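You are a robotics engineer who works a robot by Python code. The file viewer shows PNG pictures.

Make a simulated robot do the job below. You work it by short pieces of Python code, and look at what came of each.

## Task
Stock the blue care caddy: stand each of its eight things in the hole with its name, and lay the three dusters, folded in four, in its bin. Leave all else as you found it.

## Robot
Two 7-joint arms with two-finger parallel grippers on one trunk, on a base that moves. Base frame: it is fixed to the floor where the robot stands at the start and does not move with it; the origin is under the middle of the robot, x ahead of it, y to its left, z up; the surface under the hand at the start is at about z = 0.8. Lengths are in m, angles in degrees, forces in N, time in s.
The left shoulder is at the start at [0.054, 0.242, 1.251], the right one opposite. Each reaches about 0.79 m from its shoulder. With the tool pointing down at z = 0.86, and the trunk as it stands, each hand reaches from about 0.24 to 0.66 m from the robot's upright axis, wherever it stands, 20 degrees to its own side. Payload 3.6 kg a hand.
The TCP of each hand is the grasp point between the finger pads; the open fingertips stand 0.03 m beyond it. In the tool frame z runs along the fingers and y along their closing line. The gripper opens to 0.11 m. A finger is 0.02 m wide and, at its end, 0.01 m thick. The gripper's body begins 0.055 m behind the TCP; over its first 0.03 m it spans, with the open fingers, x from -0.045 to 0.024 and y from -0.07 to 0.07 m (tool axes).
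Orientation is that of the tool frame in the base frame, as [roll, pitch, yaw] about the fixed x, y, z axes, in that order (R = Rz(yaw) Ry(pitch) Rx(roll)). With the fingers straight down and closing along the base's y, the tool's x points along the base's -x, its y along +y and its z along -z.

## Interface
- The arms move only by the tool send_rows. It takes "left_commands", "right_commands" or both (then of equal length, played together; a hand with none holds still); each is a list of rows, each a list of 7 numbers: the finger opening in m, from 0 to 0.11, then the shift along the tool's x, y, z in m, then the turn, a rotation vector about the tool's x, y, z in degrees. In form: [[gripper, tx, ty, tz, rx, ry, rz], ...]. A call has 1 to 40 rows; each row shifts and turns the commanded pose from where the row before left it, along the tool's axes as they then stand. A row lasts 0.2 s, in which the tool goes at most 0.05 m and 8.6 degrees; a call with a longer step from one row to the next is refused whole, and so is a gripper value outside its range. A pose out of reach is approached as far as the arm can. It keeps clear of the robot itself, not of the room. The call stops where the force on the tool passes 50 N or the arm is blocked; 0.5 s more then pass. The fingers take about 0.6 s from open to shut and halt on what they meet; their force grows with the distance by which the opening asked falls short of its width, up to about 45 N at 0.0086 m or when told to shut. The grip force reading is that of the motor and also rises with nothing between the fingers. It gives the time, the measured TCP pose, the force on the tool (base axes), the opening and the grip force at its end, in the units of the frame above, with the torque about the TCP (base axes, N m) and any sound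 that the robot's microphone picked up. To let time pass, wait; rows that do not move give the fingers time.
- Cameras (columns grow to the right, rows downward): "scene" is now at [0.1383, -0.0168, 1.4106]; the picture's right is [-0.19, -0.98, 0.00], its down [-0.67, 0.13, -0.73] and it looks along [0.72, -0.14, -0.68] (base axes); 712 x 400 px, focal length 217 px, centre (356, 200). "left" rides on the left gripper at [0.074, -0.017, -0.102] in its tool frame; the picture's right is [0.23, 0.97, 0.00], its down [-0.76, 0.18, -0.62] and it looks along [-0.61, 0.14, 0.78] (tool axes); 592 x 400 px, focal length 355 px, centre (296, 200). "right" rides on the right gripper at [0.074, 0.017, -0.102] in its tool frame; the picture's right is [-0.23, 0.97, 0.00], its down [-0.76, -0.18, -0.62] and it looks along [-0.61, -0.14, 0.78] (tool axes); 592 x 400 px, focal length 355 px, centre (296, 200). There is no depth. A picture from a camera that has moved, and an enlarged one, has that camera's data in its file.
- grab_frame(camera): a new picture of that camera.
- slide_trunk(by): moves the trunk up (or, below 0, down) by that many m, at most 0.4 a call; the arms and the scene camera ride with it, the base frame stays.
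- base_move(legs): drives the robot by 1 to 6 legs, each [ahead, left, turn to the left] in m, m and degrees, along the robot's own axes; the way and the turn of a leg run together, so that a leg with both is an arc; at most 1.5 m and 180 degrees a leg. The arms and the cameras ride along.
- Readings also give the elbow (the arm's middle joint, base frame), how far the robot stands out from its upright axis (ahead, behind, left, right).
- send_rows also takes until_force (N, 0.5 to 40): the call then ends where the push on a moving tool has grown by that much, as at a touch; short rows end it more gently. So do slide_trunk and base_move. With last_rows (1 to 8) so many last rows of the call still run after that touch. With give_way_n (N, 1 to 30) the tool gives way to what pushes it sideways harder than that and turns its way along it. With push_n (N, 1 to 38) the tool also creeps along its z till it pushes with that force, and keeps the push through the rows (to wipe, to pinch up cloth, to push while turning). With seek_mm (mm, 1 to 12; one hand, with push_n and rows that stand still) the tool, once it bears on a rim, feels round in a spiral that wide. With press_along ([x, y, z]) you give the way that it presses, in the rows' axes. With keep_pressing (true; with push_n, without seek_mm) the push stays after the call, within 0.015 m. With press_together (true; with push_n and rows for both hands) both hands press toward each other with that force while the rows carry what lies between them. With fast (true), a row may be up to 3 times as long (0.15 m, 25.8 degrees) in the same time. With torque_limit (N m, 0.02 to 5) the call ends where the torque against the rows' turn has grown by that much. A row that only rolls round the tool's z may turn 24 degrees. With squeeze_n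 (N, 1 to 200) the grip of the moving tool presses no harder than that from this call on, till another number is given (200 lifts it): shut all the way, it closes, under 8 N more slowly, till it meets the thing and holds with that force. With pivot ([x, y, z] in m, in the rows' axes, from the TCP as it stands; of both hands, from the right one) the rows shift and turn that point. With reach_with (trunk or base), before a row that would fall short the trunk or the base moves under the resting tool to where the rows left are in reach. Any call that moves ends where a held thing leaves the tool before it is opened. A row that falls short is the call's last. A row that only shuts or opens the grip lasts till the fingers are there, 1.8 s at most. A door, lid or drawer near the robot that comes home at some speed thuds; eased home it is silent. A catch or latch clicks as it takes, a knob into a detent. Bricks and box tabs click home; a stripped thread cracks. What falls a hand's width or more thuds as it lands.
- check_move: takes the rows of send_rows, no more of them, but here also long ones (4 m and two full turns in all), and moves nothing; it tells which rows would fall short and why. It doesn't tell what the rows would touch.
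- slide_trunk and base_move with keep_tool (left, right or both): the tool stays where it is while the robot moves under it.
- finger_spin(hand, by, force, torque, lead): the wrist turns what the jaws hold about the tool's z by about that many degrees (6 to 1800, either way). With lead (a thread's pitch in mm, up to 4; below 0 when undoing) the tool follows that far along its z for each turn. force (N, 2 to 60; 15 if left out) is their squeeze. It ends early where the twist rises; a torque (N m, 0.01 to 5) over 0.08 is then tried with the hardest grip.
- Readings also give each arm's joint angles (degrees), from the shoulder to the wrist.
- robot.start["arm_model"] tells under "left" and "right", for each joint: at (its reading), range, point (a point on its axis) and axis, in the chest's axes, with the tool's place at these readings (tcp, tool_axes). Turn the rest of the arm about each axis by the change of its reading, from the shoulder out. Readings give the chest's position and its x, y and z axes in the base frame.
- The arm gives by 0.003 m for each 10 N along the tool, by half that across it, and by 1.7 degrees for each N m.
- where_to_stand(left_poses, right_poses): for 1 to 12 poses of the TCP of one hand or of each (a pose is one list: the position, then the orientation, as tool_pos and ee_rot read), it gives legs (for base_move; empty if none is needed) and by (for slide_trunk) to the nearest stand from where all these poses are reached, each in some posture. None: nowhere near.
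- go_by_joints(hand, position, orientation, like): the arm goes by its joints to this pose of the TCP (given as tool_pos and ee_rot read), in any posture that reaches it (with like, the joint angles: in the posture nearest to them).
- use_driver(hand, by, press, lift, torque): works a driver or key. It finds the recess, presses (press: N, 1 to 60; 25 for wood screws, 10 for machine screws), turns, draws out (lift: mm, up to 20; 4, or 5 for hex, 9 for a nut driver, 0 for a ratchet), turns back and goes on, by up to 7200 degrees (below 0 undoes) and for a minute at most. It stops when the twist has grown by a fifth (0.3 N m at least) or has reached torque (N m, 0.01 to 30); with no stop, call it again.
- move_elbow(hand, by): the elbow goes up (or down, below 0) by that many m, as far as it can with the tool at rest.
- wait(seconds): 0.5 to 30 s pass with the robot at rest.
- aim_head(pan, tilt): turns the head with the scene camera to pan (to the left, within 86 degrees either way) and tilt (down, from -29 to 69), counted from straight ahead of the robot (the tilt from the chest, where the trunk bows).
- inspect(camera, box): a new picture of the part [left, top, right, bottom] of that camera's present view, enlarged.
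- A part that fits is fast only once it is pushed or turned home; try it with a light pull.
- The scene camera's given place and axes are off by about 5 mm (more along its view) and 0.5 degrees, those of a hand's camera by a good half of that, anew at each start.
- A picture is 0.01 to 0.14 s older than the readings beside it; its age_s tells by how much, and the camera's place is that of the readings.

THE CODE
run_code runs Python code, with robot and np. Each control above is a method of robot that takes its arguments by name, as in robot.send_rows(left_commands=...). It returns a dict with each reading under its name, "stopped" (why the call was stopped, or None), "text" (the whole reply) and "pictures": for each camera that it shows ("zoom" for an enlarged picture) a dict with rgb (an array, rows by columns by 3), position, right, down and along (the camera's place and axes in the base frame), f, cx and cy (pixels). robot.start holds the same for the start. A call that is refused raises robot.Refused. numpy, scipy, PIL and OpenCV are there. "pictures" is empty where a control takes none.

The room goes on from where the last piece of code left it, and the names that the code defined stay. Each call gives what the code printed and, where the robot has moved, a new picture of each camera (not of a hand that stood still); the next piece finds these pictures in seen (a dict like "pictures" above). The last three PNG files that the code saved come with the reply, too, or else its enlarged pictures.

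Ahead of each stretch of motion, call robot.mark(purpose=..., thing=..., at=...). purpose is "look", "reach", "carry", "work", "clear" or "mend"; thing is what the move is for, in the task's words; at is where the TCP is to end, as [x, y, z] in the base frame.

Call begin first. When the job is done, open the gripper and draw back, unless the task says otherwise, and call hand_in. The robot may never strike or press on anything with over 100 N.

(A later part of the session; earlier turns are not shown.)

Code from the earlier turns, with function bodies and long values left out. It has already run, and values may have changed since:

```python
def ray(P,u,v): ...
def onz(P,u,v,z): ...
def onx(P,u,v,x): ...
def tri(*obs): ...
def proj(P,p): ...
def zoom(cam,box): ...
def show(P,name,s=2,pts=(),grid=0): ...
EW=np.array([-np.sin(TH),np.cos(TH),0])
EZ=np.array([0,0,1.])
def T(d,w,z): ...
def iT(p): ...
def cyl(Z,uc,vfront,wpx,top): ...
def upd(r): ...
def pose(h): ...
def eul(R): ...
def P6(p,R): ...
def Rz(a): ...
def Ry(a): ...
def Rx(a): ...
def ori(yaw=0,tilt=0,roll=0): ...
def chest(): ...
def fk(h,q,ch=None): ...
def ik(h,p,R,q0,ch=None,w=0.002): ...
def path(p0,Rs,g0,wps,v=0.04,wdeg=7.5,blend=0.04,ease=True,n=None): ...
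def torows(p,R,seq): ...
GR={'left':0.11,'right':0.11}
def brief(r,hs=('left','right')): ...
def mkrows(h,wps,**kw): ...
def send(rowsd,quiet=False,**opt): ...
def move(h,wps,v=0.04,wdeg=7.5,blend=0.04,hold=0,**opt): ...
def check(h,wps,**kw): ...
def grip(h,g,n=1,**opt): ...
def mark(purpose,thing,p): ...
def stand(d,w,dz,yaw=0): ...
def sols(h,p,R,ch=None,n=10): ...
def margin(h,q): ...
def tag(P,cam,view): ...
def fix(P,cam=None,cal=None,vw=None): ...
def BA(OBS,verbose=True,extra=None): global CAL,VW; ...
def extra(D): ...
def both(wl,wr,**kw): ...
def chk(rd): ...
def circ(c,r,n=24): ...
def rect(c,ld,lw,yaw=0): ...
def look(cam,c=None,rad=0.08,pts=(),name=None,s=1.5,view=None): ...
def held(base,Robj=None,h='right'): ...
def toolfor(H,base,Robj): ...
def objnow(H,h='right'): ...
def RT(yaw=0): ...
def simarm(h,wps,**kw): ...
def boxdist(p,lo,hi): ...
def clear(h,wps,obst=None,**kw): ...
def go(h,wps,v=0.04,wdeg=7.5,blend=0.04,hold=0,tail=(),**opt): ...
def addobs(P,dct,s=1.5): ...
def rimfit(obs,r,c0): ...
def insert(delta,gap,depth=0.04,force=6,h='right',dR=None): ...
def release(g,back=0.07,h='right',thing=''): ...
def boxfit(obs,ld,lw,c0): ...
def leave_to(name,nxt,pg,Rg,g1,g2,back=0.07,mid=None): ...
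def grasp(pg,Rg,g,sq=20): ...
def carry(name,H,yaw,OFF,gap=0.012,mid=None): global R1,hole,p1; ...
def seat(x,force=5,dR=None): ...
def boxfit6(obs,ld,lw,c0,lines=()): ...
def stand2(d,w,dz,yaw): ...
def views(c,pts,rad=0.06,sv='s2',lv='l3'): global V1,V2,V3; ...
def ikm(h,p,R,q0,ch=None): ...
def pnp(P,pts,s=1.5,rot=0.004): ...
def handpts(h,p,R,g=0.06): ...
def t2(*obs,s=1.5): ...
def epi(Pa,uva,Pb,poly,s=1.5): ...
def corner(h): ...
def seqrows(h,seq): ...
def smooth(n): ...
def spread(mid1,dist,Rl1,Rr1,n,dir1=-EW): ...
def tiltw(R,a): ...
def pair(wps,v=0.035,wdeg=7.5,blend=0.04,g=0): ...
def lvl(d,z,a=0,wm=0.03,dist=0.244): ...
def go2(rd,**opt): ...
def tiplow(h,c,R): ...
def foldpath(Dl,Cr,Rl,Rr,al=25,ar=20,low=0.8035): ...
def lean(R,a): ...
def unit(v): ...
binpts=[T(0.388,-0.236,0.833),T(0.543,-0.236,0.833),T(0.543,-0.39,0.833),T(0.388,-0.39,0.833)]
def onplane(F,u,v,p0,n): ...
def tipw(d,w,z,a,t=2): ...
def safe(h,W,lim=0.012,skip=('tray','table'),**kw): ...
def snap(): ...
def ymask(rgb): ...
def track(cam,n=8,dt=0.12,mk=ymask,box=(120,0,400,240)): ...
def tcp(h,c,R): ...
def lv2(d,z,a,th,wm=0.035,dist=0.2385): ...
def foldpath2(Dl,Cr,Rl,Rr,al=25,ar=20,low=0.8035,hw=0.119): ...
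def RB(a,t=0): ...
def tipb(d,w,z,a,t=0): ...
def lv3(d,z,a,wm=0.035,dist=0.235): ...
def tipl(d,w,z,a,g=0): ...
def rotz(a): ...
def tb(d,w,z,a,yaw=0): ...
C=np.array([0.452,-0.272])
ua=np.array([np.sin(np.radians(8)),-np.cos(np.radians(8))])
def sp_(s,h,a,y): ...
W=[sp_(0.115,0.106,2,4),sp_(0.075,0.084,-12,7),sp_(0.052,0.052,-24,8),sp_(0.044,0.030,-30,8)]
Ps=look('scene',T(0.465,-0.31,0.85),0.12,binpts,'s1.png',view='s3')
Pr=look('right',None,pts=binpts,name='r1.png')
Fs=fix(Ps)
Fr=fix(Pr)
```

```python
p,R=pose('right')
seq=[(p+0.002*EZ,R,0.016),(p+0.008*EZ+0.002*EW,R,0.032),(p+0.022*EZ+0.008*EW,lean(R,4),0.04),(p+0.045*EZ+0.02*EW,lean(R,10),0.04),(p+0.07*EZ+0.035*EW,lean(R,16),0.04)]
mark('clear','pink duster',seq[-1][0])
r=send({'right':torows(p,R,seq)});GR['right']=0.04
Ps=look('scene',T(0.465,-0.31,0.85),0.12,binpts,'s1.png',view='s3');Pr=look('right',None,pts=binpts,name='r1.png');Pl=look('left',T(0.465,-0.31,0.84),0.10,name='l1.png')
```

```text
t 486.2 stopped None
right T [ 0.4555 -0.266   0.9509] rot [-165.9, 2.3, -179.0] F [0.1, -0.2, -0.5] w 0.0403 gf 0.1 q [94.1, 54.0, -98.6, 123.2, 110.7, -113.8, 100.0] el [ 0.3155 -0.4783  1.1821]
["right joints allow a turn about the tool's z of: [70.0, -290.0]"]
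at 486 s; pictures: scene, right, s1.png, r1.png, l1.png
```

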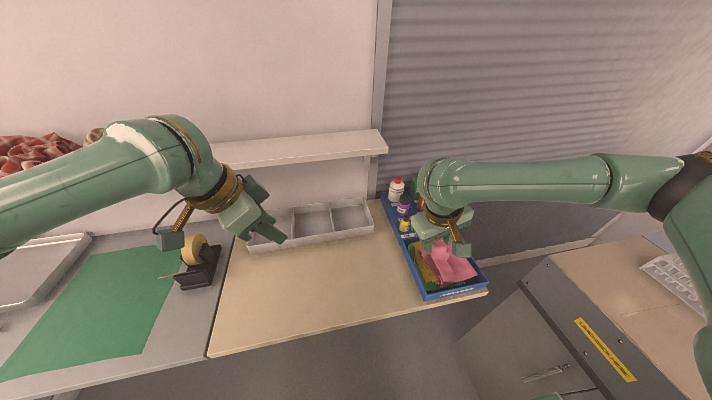

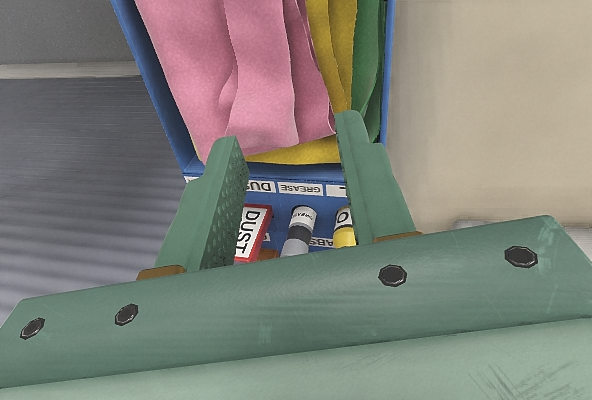

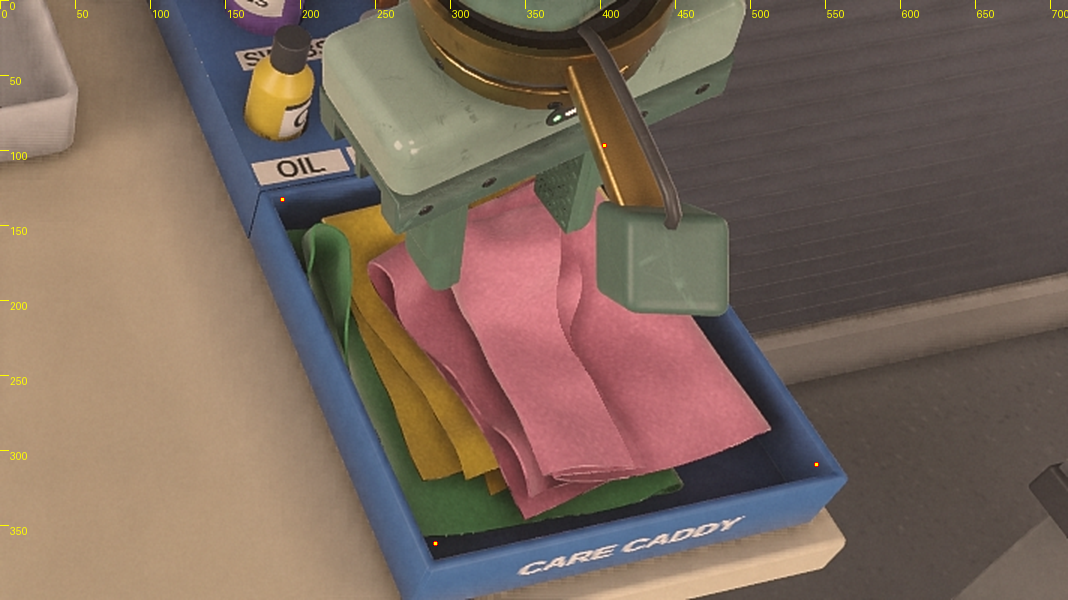

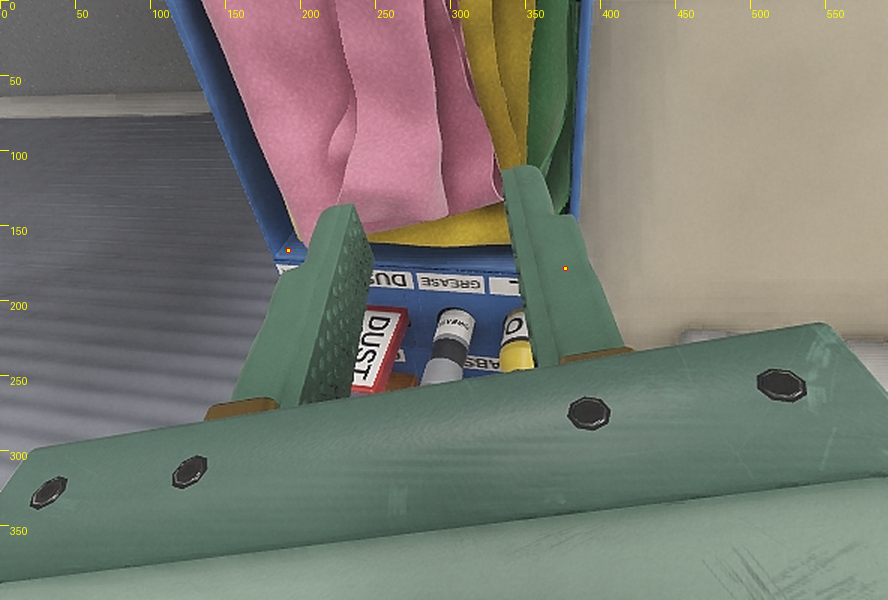

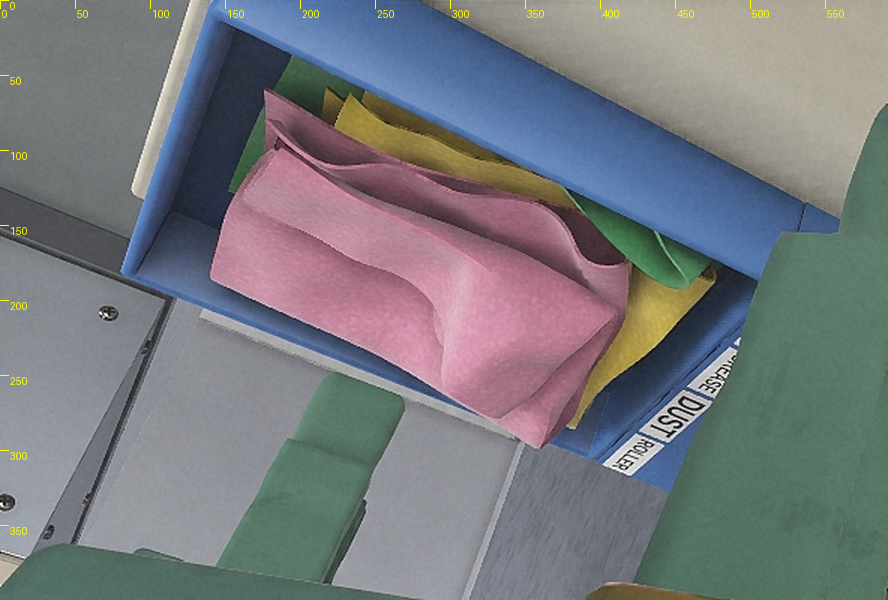

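```python
polyS=[(637,468),(615,430),(597,392),(572,350),(558,315),(559,280),(562,250),(556,220),(540,195),(530,180)]
polyR=[(337,0),(345,40),(353,80),(356,115),(355,150),(345,180),(338,200)]
for uv in[(250,210),(300,228),(340,247),(380,262),(410,278),(432,300),(443,335),(442,375),(470,405),(498,418)]:
    print(uv,end=' ');epi(Pl,uv,Ps,polyS)
print('hinge')
polyH=[(545,475),(520,420),(490,360),(470,325),(452,290)]
for uv in[(277,150),(340,183),(420,218),(480,243)]:
    print(uv,end=' ');epi(Pl,uv,Ps,polyH)
t2((Pl,617,305),(Pr,447,215))
for uv in[(432,300),(443,335),(442,375),(470,405)]:
    print(uv,end=' ');epi(Pl,uv,Pr,polyR)
```

```text
(250, 210) [ 0.4041 -0.3249  0.8296] 0.0 [633. 461.]
(300, 228) [ 0.4187 -0.326   0.8276] 0.0001 [614. 429.]
(340, 247) [ 0.4314 -0.3271  0.8275] 0.0001 [600. 399.]
(380, 262) [ 0.444  -0.3279  0.8262] 0.0001 [585. 372.]
(410, 278) [ 0.4541 -0.3269  0.8279] 0.0001 [571. 348.]
(432, 300) [ 0.4629 -0.3254  0.8333] 0.0 [561. 322.]
(443, 335) [ 0.4701 -0.3247  0.8445] 0.0 [559. 292.]
(442, 375) [ 0.4741 -0.3231  0.8596] 0.0001 [561. 263.]
(470, 405) [ 0.4862 -0.327   0.8642] 0.0001 [558. 230.]
(498, 418) [ 0.4962 -0.3286  0.8641] 0.0001 [549. 210.]
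hinge
(277, 150) [ 0.405  -0.2894  0.8277] 0.0015 [545. 475.]
(340, 183) [ 0.4225 -0.2919  0.8264] 0.0002 [528. 437.]
(420, 218) [ 0.4472 -0.2931  0.8253] 0.0 [500. 381.]
(480, 243) [ 0.4663 -0.2936  0.8242] 0.0001 [479. 341.]
[ 0.5162 -0.2956  0.8248] [0.0028, 0.0028]
(432, 300) [ 0.4636 -0.3317  0.8298] 0.0001 [356. 113.]
(443, 335) [ 0.4706 -0.3289  0.8423] 0.0 [355. 140.]
(442, 375) [ 0.4747 -0.3268  0.8578] 0.0 [349. 167.]
(470, 405) [ 0.4871 -0.3332  0.8611] 0.0 [339. 196.]
at 486 s; pictures: none, as the robot has not moved
```

```python
W=[tb(0.478,-0.325,0.905,2,6),tb(0.486,-0.356,0.882,10,6),tb(0.486,-0.354,0.846,12,6)]
safe('right',W,v=0.02,skip=('table','caddy'))
mark('mend','pink duster',W[-1][0])
r=go('right',W,v=0.02,blend=0.012)
Ps=look('scene',T(0.465,-0.31,0.85),0.12,binpts,'s1.png',view='s3');Pr=look('right',None,name='r1.png');Pl=look('left',T(0.465,-0.31,0.84),0.10,name='l1.png')
```

```text
right {'shelf': 0.163, 'tshelf': 0.496, 'wall': 0.248, 'tray': 0.186, 'items': 0.103, 'front': 0.061, 'table': 0.043, 'brush': 0.05, 'caddy': 0.006} q [  86.   68. -100.   99.  115.  -77.   44.]
t 488.5 stopped None
right T [ 0.4869 -0.3606  0.8755] rot [168.3, -0.1, 178.6] F [0.2, -0.2, 0.0] w 0.0 gf 35.0 q [75.4, 68.3, -86.8, 99.4, 113.4, -82.0, 46.5] el [ 0.2423 -0.5214  1.1459]
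["right joints allow a turn about the tool's z of: [130.0, -220.0]"]
at 488 s; pictures: scene, right, s1.png, r1.png, l1.png
```

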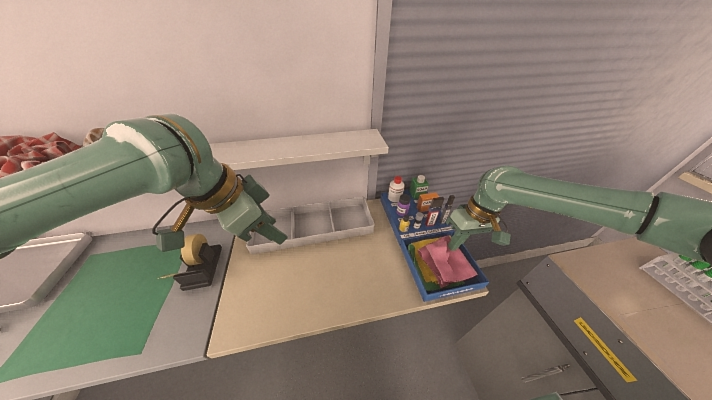

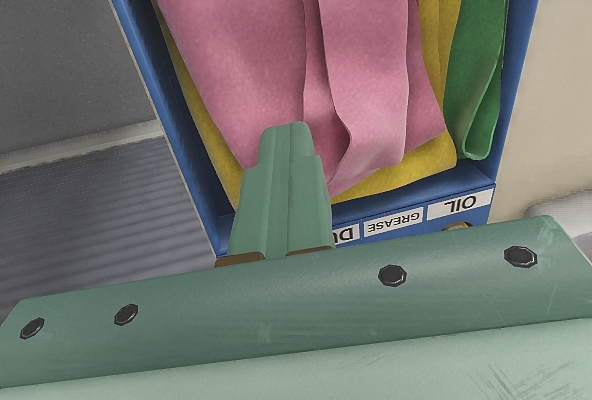

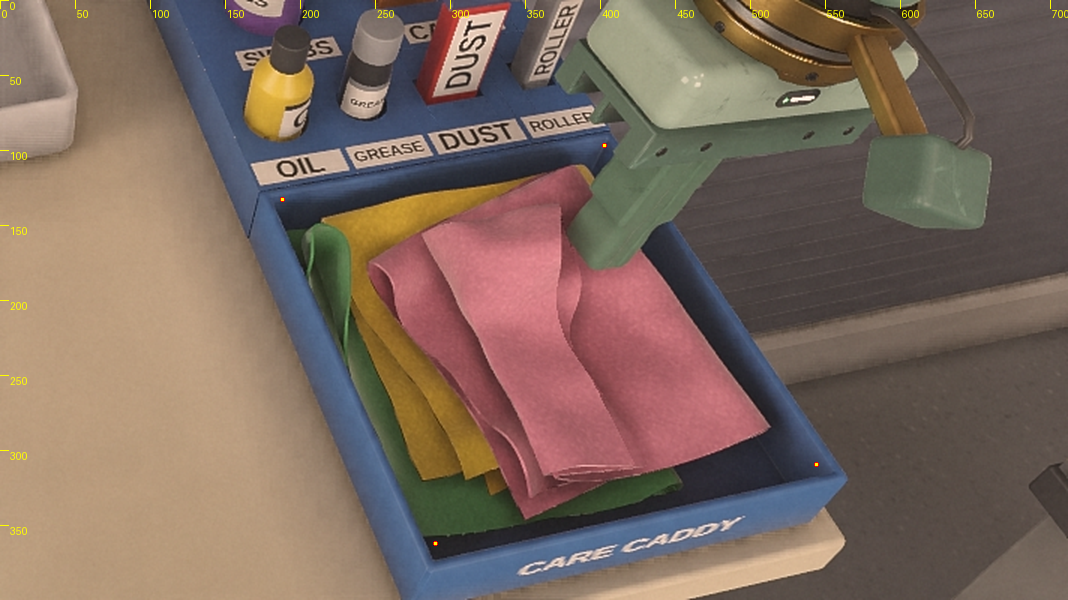

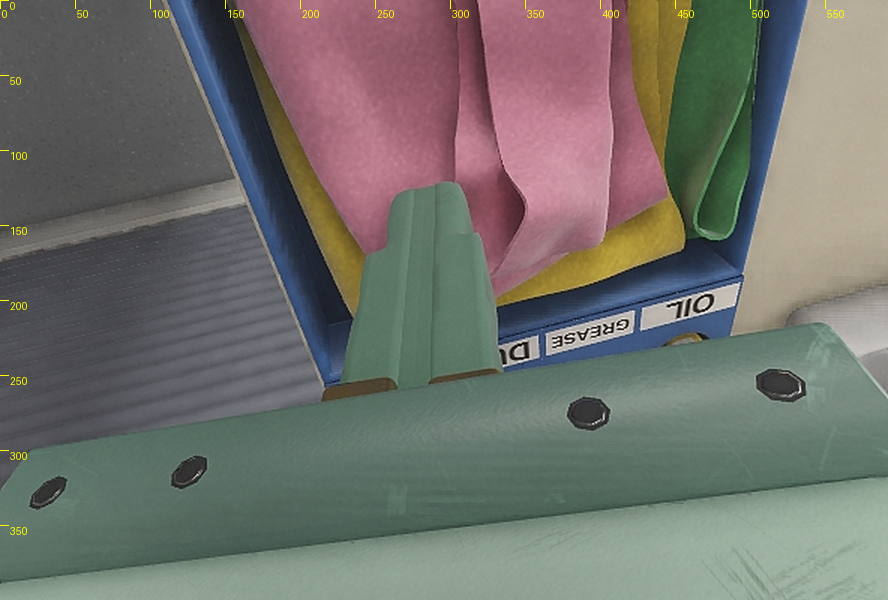

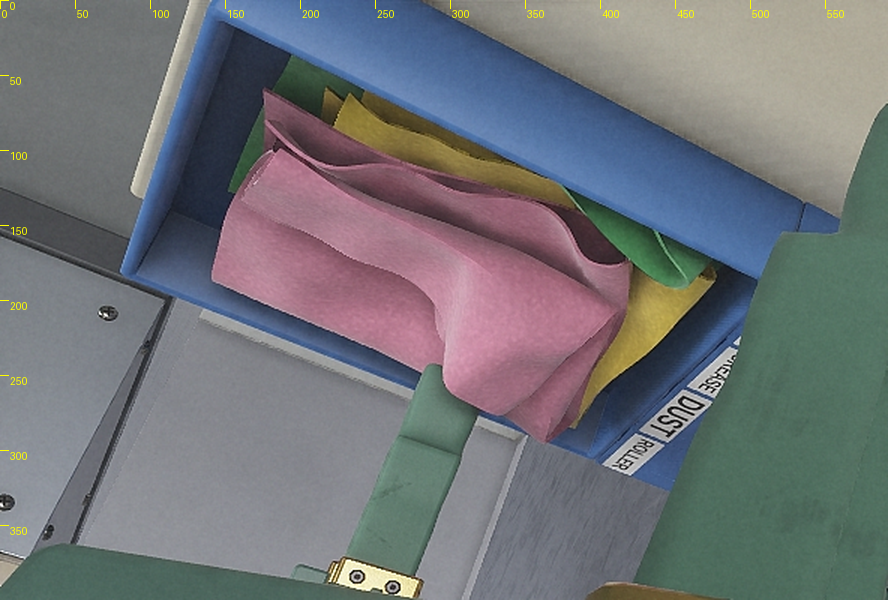

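```python
Ps=look('scene',T(0.46,-0.33,0.84),0.055,[],'s1.png',view='s3');Pr=look('right',T(0.465,-0.33,0.84),0.045,name='r1.png');Pr0=look('right',None,name='r0.png')
```

```text
at 488 s; pictures: s1.png, r1.png, r0.png
```

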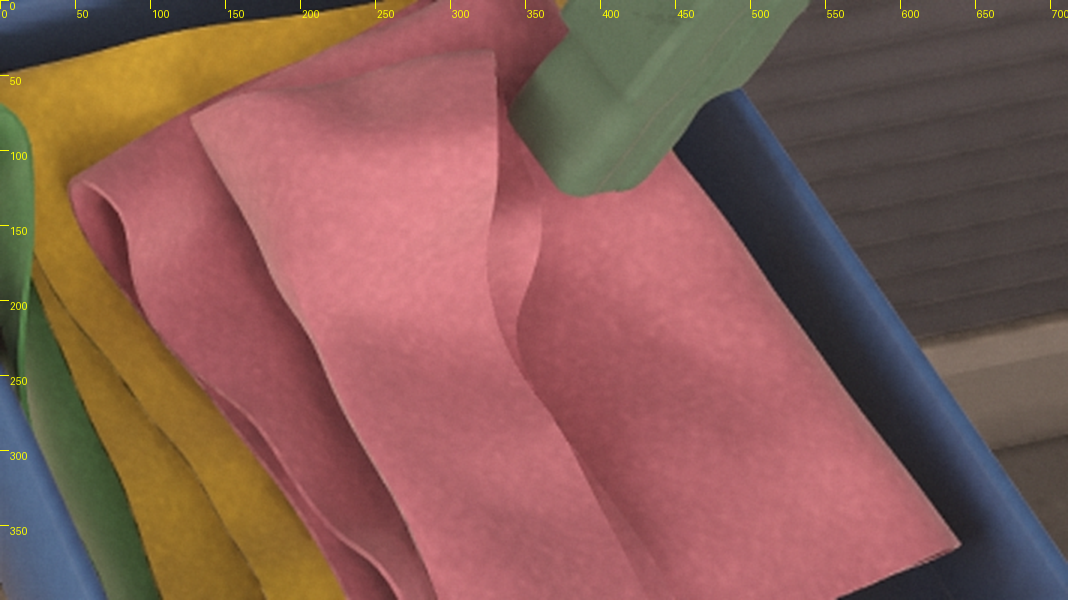

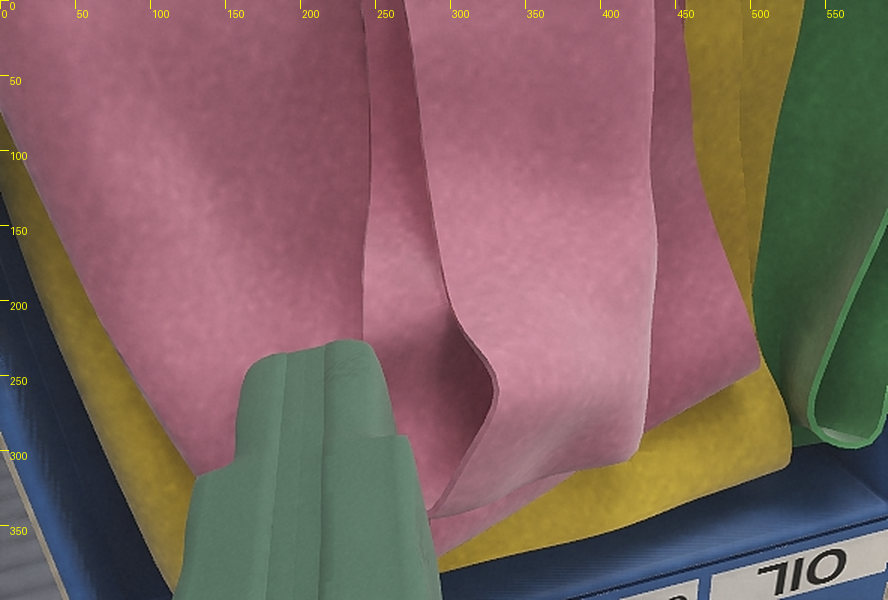

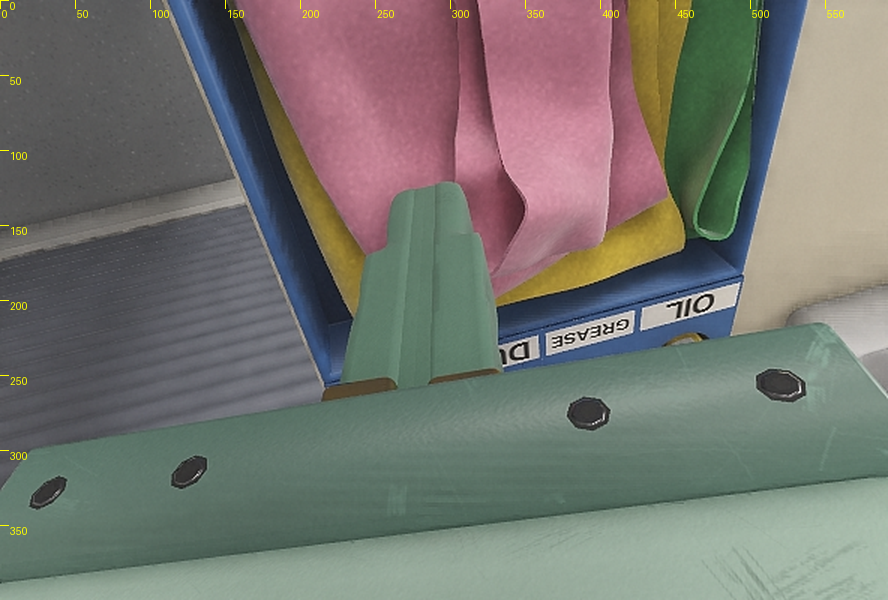

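```python
polyR=[(362,0),(368,60),(371,130),(369,200),(362,270),(363,340),(375,400),(395,460)]
for uv in[(518,330),(525,290),(537,255),(542,210),(535,165),(520,130)]:
    print(uv,end=' ');epi(Ps,uv,Pr,polyR)
polyU=[(405,0),(418,100),(432,200),(452,305),(480,350),(497,385),(488,430),(465,470),(432,517)]
print('upper')
for uv in[(600,487),(545,408),(505,340),(488,270),(494,200),(497,130),(494,52)]:
    print(uv,end=' ');epi(Ps,uv,Pr,polyU)
p,R=pose('right');Fs=fix(Ps);Fr=fix(Pr)
for y in(-0.01,0.01):
    q=p+R@np.array([0.01,y,0.03]);print(iT(q),np.round(np.array(proj(Fs,q))*1.5),np.round(np.array(proj(Fr,q))*1.5))
```

```text
(518, 330) [ 0.4666 -0.3371  0.8171] 0.0001 [367. 222.]
(525, 290) [ 0.4718 -0.3396  0.8222] 0.0 [362. 265.]
(537, 255) [ 0.4748 -0.3415  0.829 ] 0.0 [362. 299.]
(542, 210) [ 0.4799 -0.3433  0.8356] 0.0 [364. 346.]
(535, 165) [ 0.4863 -0.3436  0.841 ] 0.0001 [374. 396.]
(520, 130) [ 0.4925 -0.3428  0.8441] 0.0 [387. 437.]
upper
(600, 487) [ 0.4319 -0.33    0.8259] 0.0017 [405.   0.]
(545, 408) [ 0.4466 -0.3287  0.8258] 0.0 [418.  97.]
(505, 340) [ 0.4604 -0.328   0.8266] 0.0001 [431. 190.]
(488, 270) [ 0.4714 -0.3283  0.8333] 0.0001 [446. 272.]
(494, 200) [ 0.4773 -0.3284  0.8474] 0.0 [474. 341.]
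(497, 130) [ 0.4851 -0.3297  0.8581] 0.0 [490. 421.]
(494, 52) [ 0.5023 -0.3393  0.8556] 0.0005 [432. 517.]
[ 0.4772 -0.3652  0.8441] [671. 177.] [234. 382.]
[ 0.4753 -0.3457  0.8482] [587. 191.] [363. 355.]
at 488 s; pictures: none, as the robot has not moved
```

```python
W=[tb(0.488,-0.358,0.838,14,6),tb(0.489,-0.355,0.831,15,6),tb(0.488,-0.338,0.833,15,6),tb(0.486,-0.318,0.839,14,6)]
mark('mend','pink duster',W[-1][0])
r=go('right',W,v=0.008,blend=0.004)
Ps=look('scene',T(0.465,-0.31,0.84),0.09,[],'s1.png',view='s3');Pr=look('right',None,name='r1.png');Pl=look('left',T(0.465,-0.31,0.84),0.10,name='l1.png')
```

```text
t 490.6 stopped None
right T [ 0.4871 -0.3252  0.8679] rot [165.7, 0.1, 179.1] F [0.0, -0.3, -0.2] w 0.0 gf 34.4 q [75.4, 65.3, -88.6, 100.7, 112.5, -78.3, 48.4] el [ 0.2544 -0.5136  1.141 ]
["right joints allow a turn about the tool's z of: [130.0, -220.0]"]
at 491 s; pictures: scene, right, s1.png, r1.png, l1.png
```

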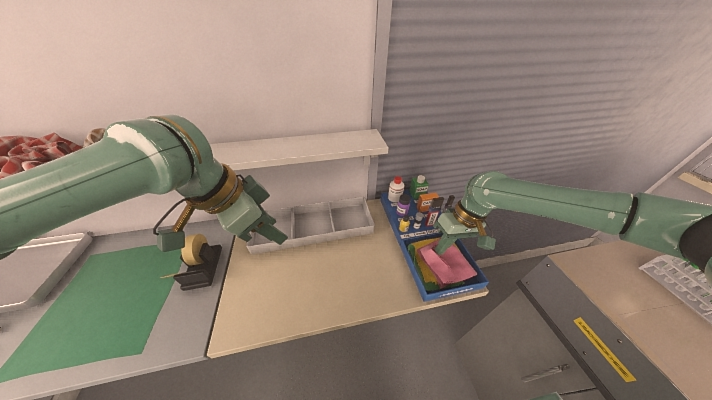

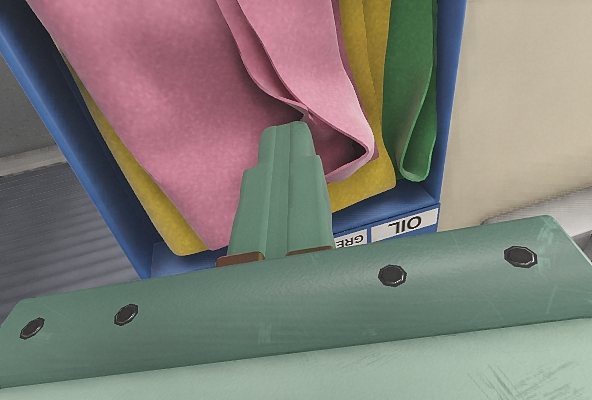

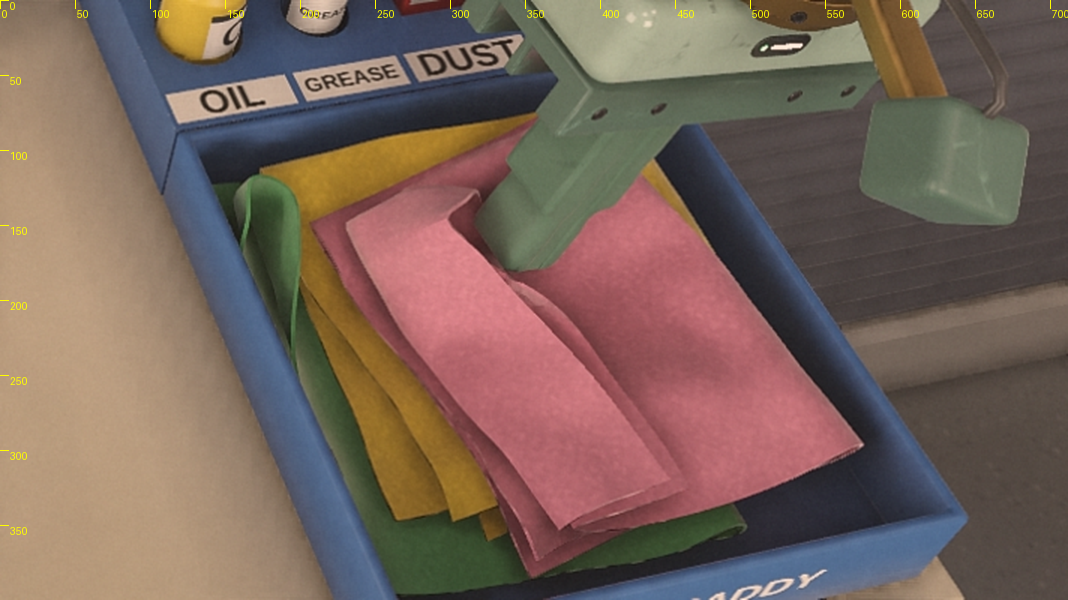

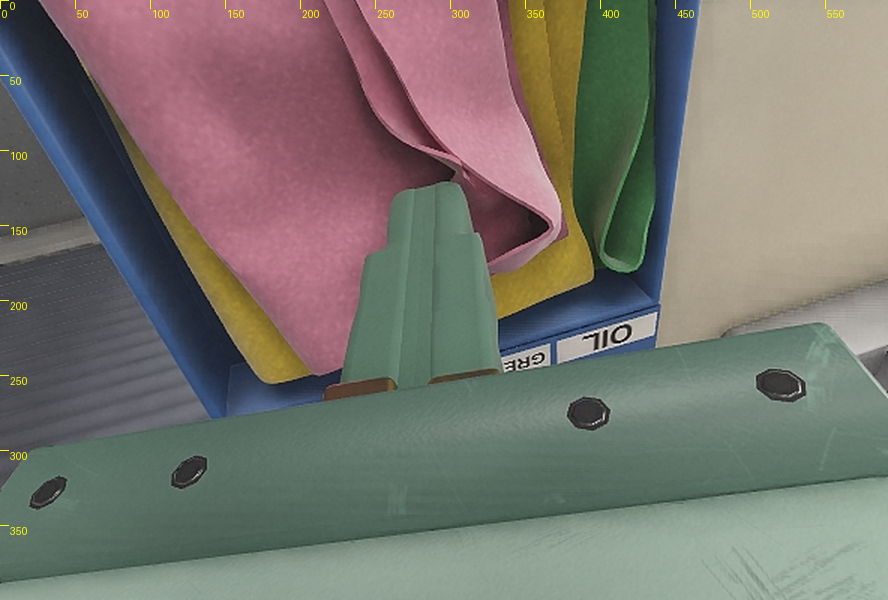

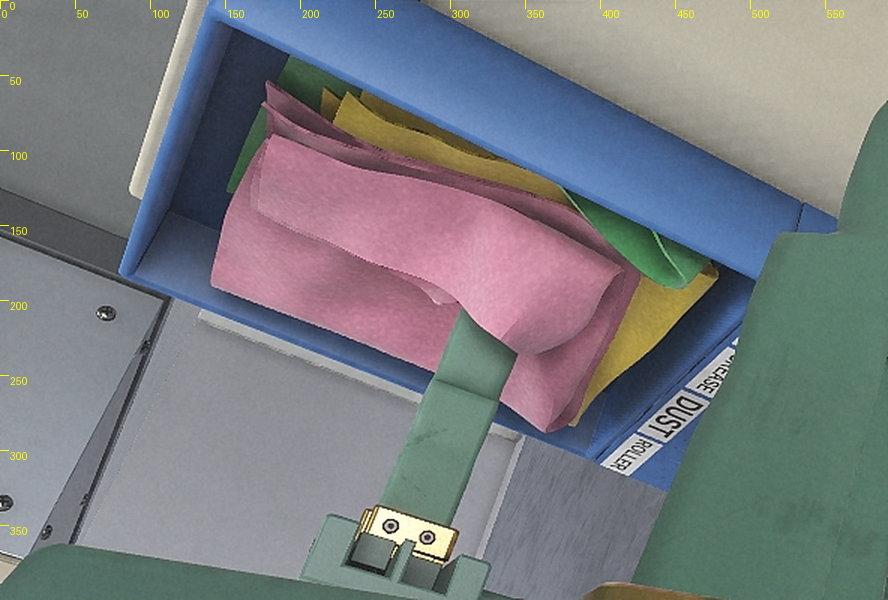

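```python
p,R=pose('right')
Ledge=p+0.03*R[:,2]+0.01*R[:,1];print(iT(Ledge))
def byL(L,a,g,yaw=6):
    R=Rz(yaw)@RB(a);p=L-0.03*R[:,2]-(g/2+0.01)*R[:,1];return (p,R,g)
def Redge(w): return w[0]+0.03*w[1][:,2]-(w[2]/2+0.01)*w[1][:,1]
seq=[byL(Ledge,21,0),byL(Ledge,28,0),byL(Ledge,34,0.013),byL(Ledge+0.001*EZ,32,0.020),byL(Ledge+0.002*EZ,29,0.027),byL(Ledge+0.003*EZ,26,0.034),byL(Ledge+0.004*EZ,24,0.041)]
for s in seq: print(iT(Redge(s)).round(4))
safe('right',seq,skip=('table','caddy'))
mark('mend','pink duster',seq[-1][0])
r=send({'right':torows(p,R,seq)});GR['right']=0.041
Ps=look('scene',T(0.465,-0.31,0.84),0.09,[],'s1.png',view='s3');Pr=look('right',None,name='r1.png');Pl=look('left',T(0.465,-0.31,0.84),0.10,name='l1.png')
```

```text
[ 0.4853 -0.3082  0.8413]
[ 0.4872 -0.3267  0.8341]
[ 0.4871 -0.3257  0.8319]
[ 0.4881 -0.3354  0.8228]
[ 0.4888 -0.3419  0.8211]
[ 0.4896 -0.349   0.8205]
[ 0.4904 -0.3564  0.8206]
[ 0.4911 -0.3636  0.8205]
right {'shelf': 0.187, 'tshelf': 0.59, 'wall': 0.241, 'tray': 0.172, 'items': 0.095, 'front': 0.042, 'table': 0.021, 'brush': 0.045, 'caddy': 0.0} q [ 77.  67. -94.  92. 127. -72.  30.]
t 492.3 stopped None
right T [ 0.4893 -0.3477  0.8604] rot [156.1, 0.2, 179.1] F [0.1, 0.2, -0.2] w 0.0409 gf 0.0 q [70.6, 67.3, -84.8, 92.5, 124.4, -75.5, 31.7] el [ 0.2419 -0.5184  1.135 ]
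["right joints allow a turn about the tool's z of: [150.0, -210.0]"]
at 492 s; pictures: scene, right, s1.png, r1.png, l1.png
```

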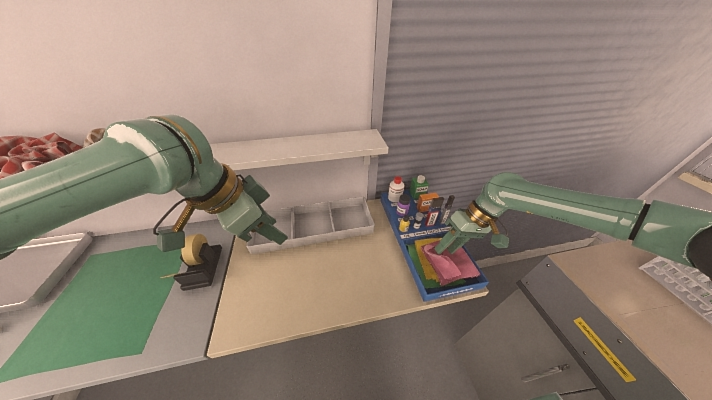

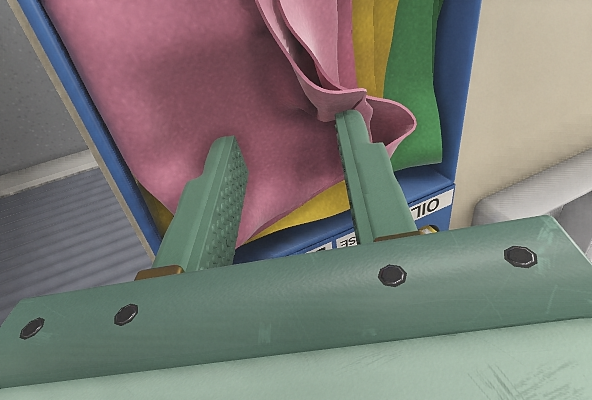

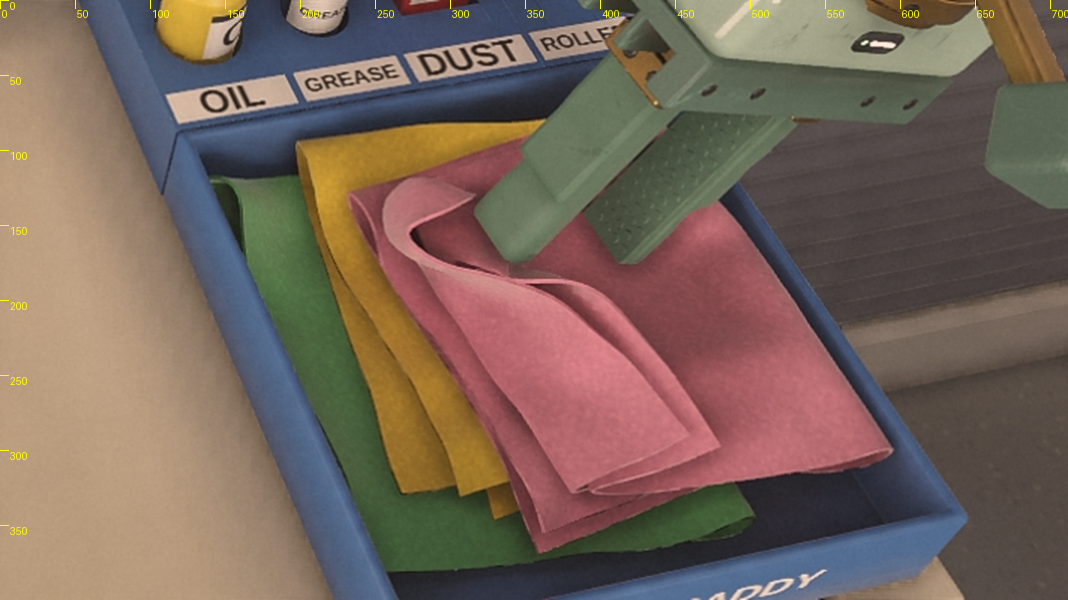

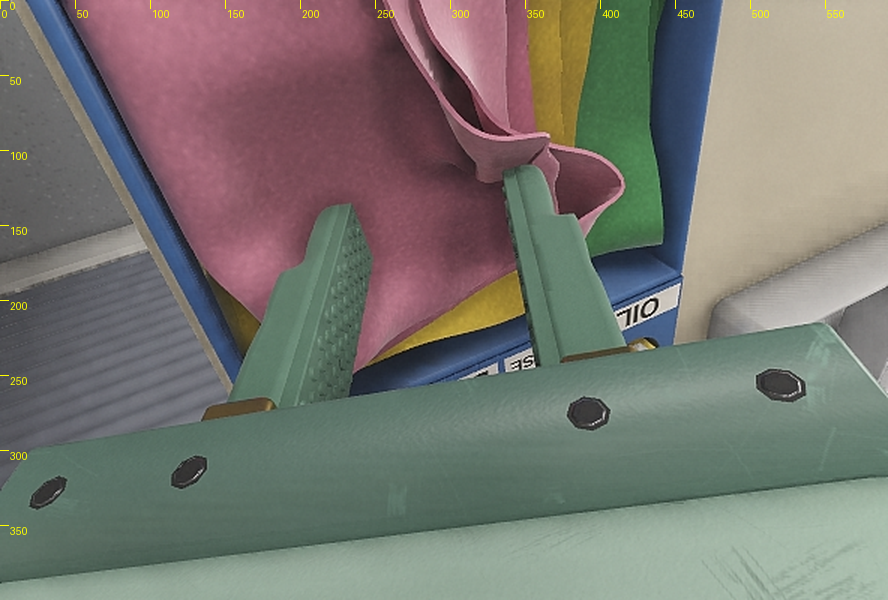

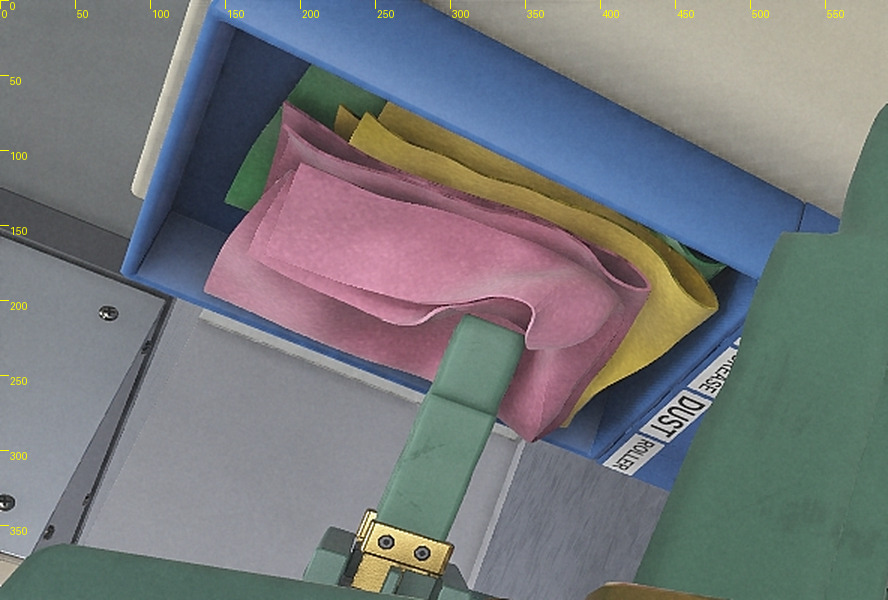

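```python
p,R=pose('right')
Rpt=Redge((p,R,0.041))-0.0015*EZ;print(iT(Rpt))
def byR(Q,a,g,yaw=6):
    R=Rz(yaw)@RB(a);p=Q-0.03*R[:,2]+(g/2+0.01)*R[:,1];return (p,R,g)
def Ledg(w): return w[0]+0.03*w[1][:,2]+(w[2]/2+0.01)*w[1][:,1]
seq=[byR(Rpt,21,0.048,8),byR(Rpt,18.5,0.055,10),byR(Rpt,16,0.062,12),byR(Rpt,13,0.069,14),byR(Rpt,10,0.075,16),byR(Rpt,8,0.078,17)]
for s in seq: print(iT(Ledg(s)).round(4))
safe('right',seq,skip=('table','caddy'))
mark('mend','pink duster',seq[-1][0])
r=send({'right':torows(p,R,seq)});GR['right']=0.078
Ps=look('scene',T(0.465,-0.31,0.84),0.09,[],'s1.png',view='s3');Pr=look('right',None,name='r1.png');Pl=look('left',T(0.465,-0.31,0.84),0.10,name='l1.png')
```

```text
[ 0.4911 -0.3633  0.8191]
[ 0.4823 -0.3004  0.8435]
[ 0.4788 -0.2932  0.8429]
[ 0.4747 -0.2862  0.8417]
[ 0.4701 -0.2791  0.8391]
[ 0.4653 -0.2734  0.8356]
[ 0.4628 -0.2705  0.8328]
right {'shelf': 0.18, 'tshelf': 0.571, 'wall': 0.245, 'tray': 0.16, 'items': 0.09, 'front': 0.041, 'table': 0.025, 'brush': 0.044, 'caddy': 0.0} q [ 81.  63. -97. 103. 107. -79.  45.]
t 493.8 stopped None
right T [ 0.4781 -0.3213  0.8561] rot [171.8, -0.2, -169.9] F [0.3, 0.0, 0.1] w 0.0775 gf 0.2 q [74.7, 63.2, -89.3, 103.0, 106.9, -83.1, 46.0] el [ 0.263  -0.5076  1.135 ]
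["right joints allow a turn about the tool's z of: [130.0, -220.0]"]
at 494 s; pictures: scene, right, s1.png, r1.png, l1.png
```

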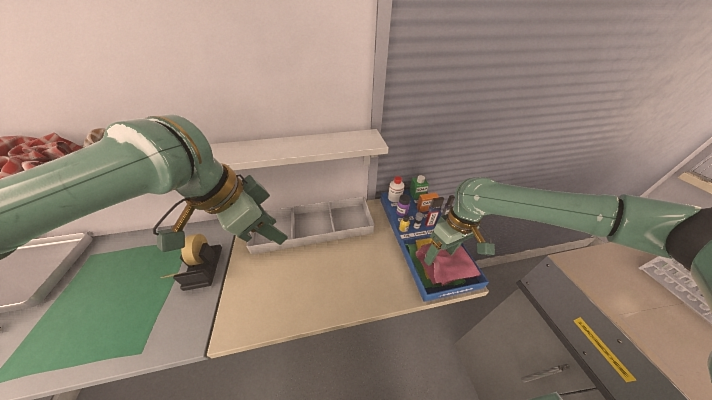

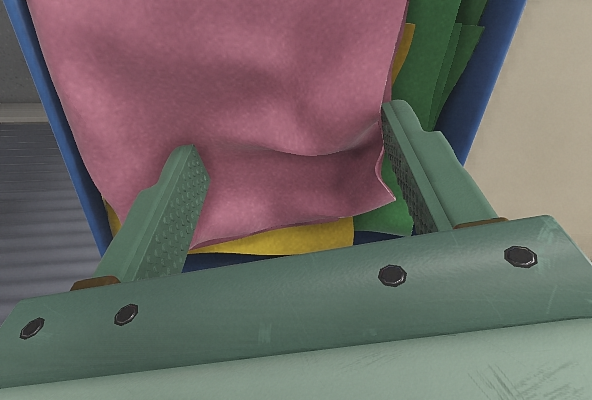

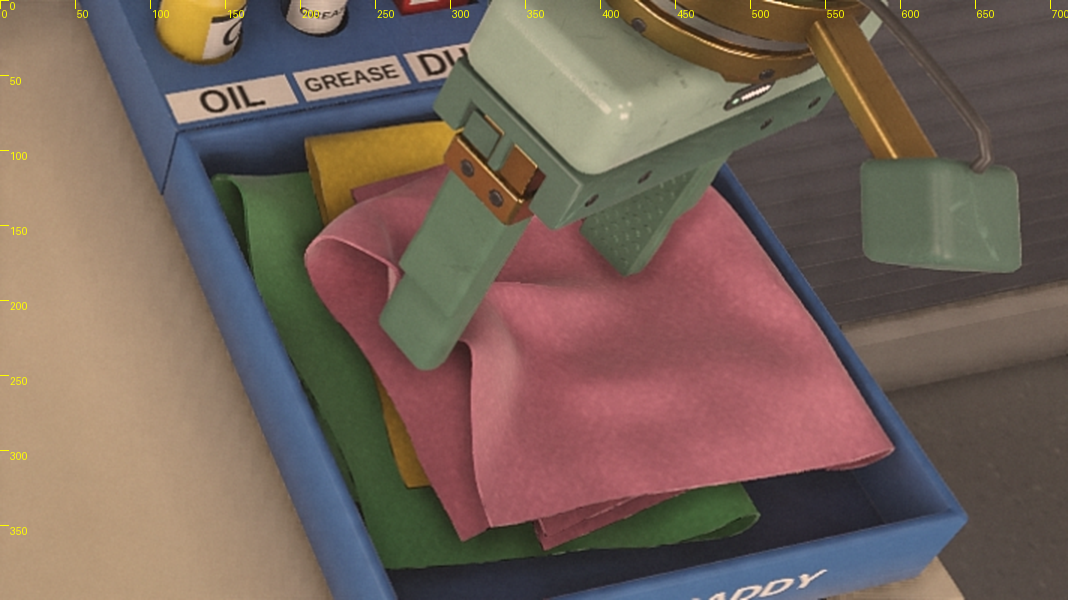

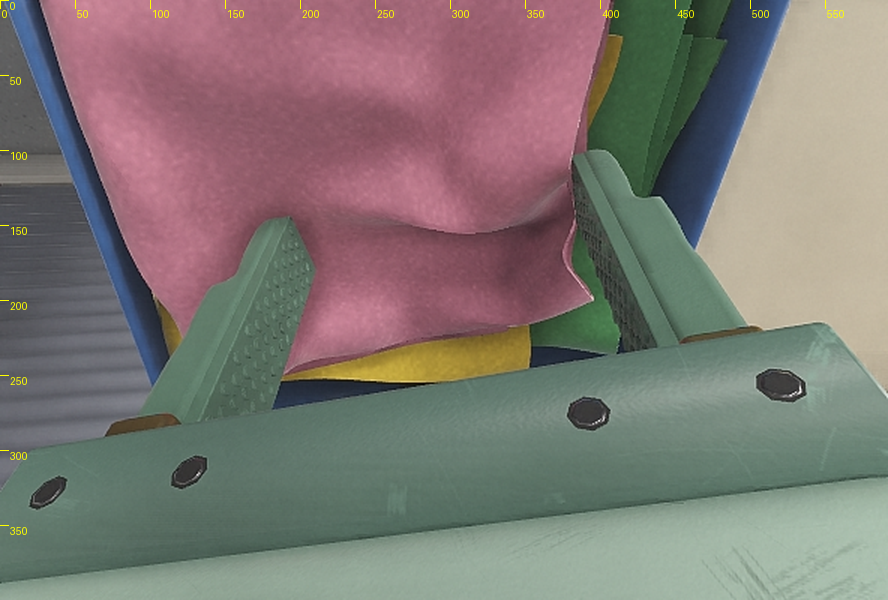

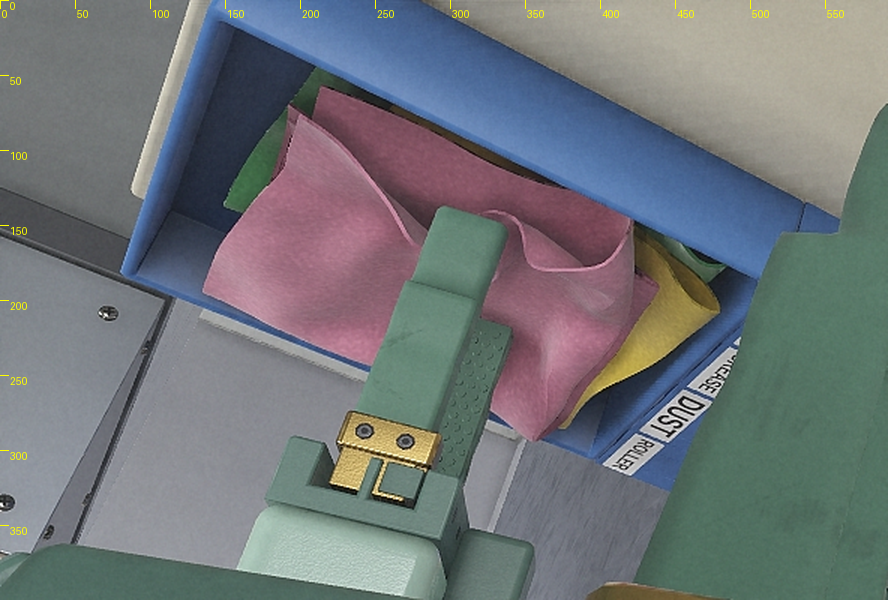

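```python
p,R=pose('right')
W=[(p+0.012*EZ+0.003*EW,R,0.084),(p+0.04*EZ+0.004*EW,R,0.08),(T(0.46,-0.34,0.965),Rz(8)@RB(10),0.06)]
safe('right',W,v=0.02,skip=('table','caddy'))
mark('clear','pink duster',W[-1][0])
r=go('right',W,v=0.02,blend=0.012)
Ps=look('scene',T(0.465,-0.31,0.84),0.09,binpts,'s1.png',view='s3');Pr=look('right',None,name='r1.png');Pl=look('left',T(0.465,-0.31,0.84),0.10,name='l1.png')
```

```text
right {'shelf': 0.178, 'tshelf': 0.562, 'wall': 0.247, 'tray': 0.164, 'items': 0.094, 'front': 0.045, 'table': 0.036, 'brush': 0.042, 'caddy': 0.0} q [ 95.  73. -96. 113. 122. -92.  58.]
t 495.9 stopped None
right T [ 0.4595 -0.3396  0.9646] rot [170.0, 0.1, -178.9] F [0.1, 0.3, -0.5] w 0.0597 gf 0.1 q [86.1, 73.5, -85.5, 113.3, 121.9, -95.8, 59.5] el [ 0.2245 -0.5327  1.1789]
["right joints allow a turn about the tool's z of: [110.0, -240.0]"]
at 496 s; pictures: scene, right, s1.png, r1.png, l1.png
```

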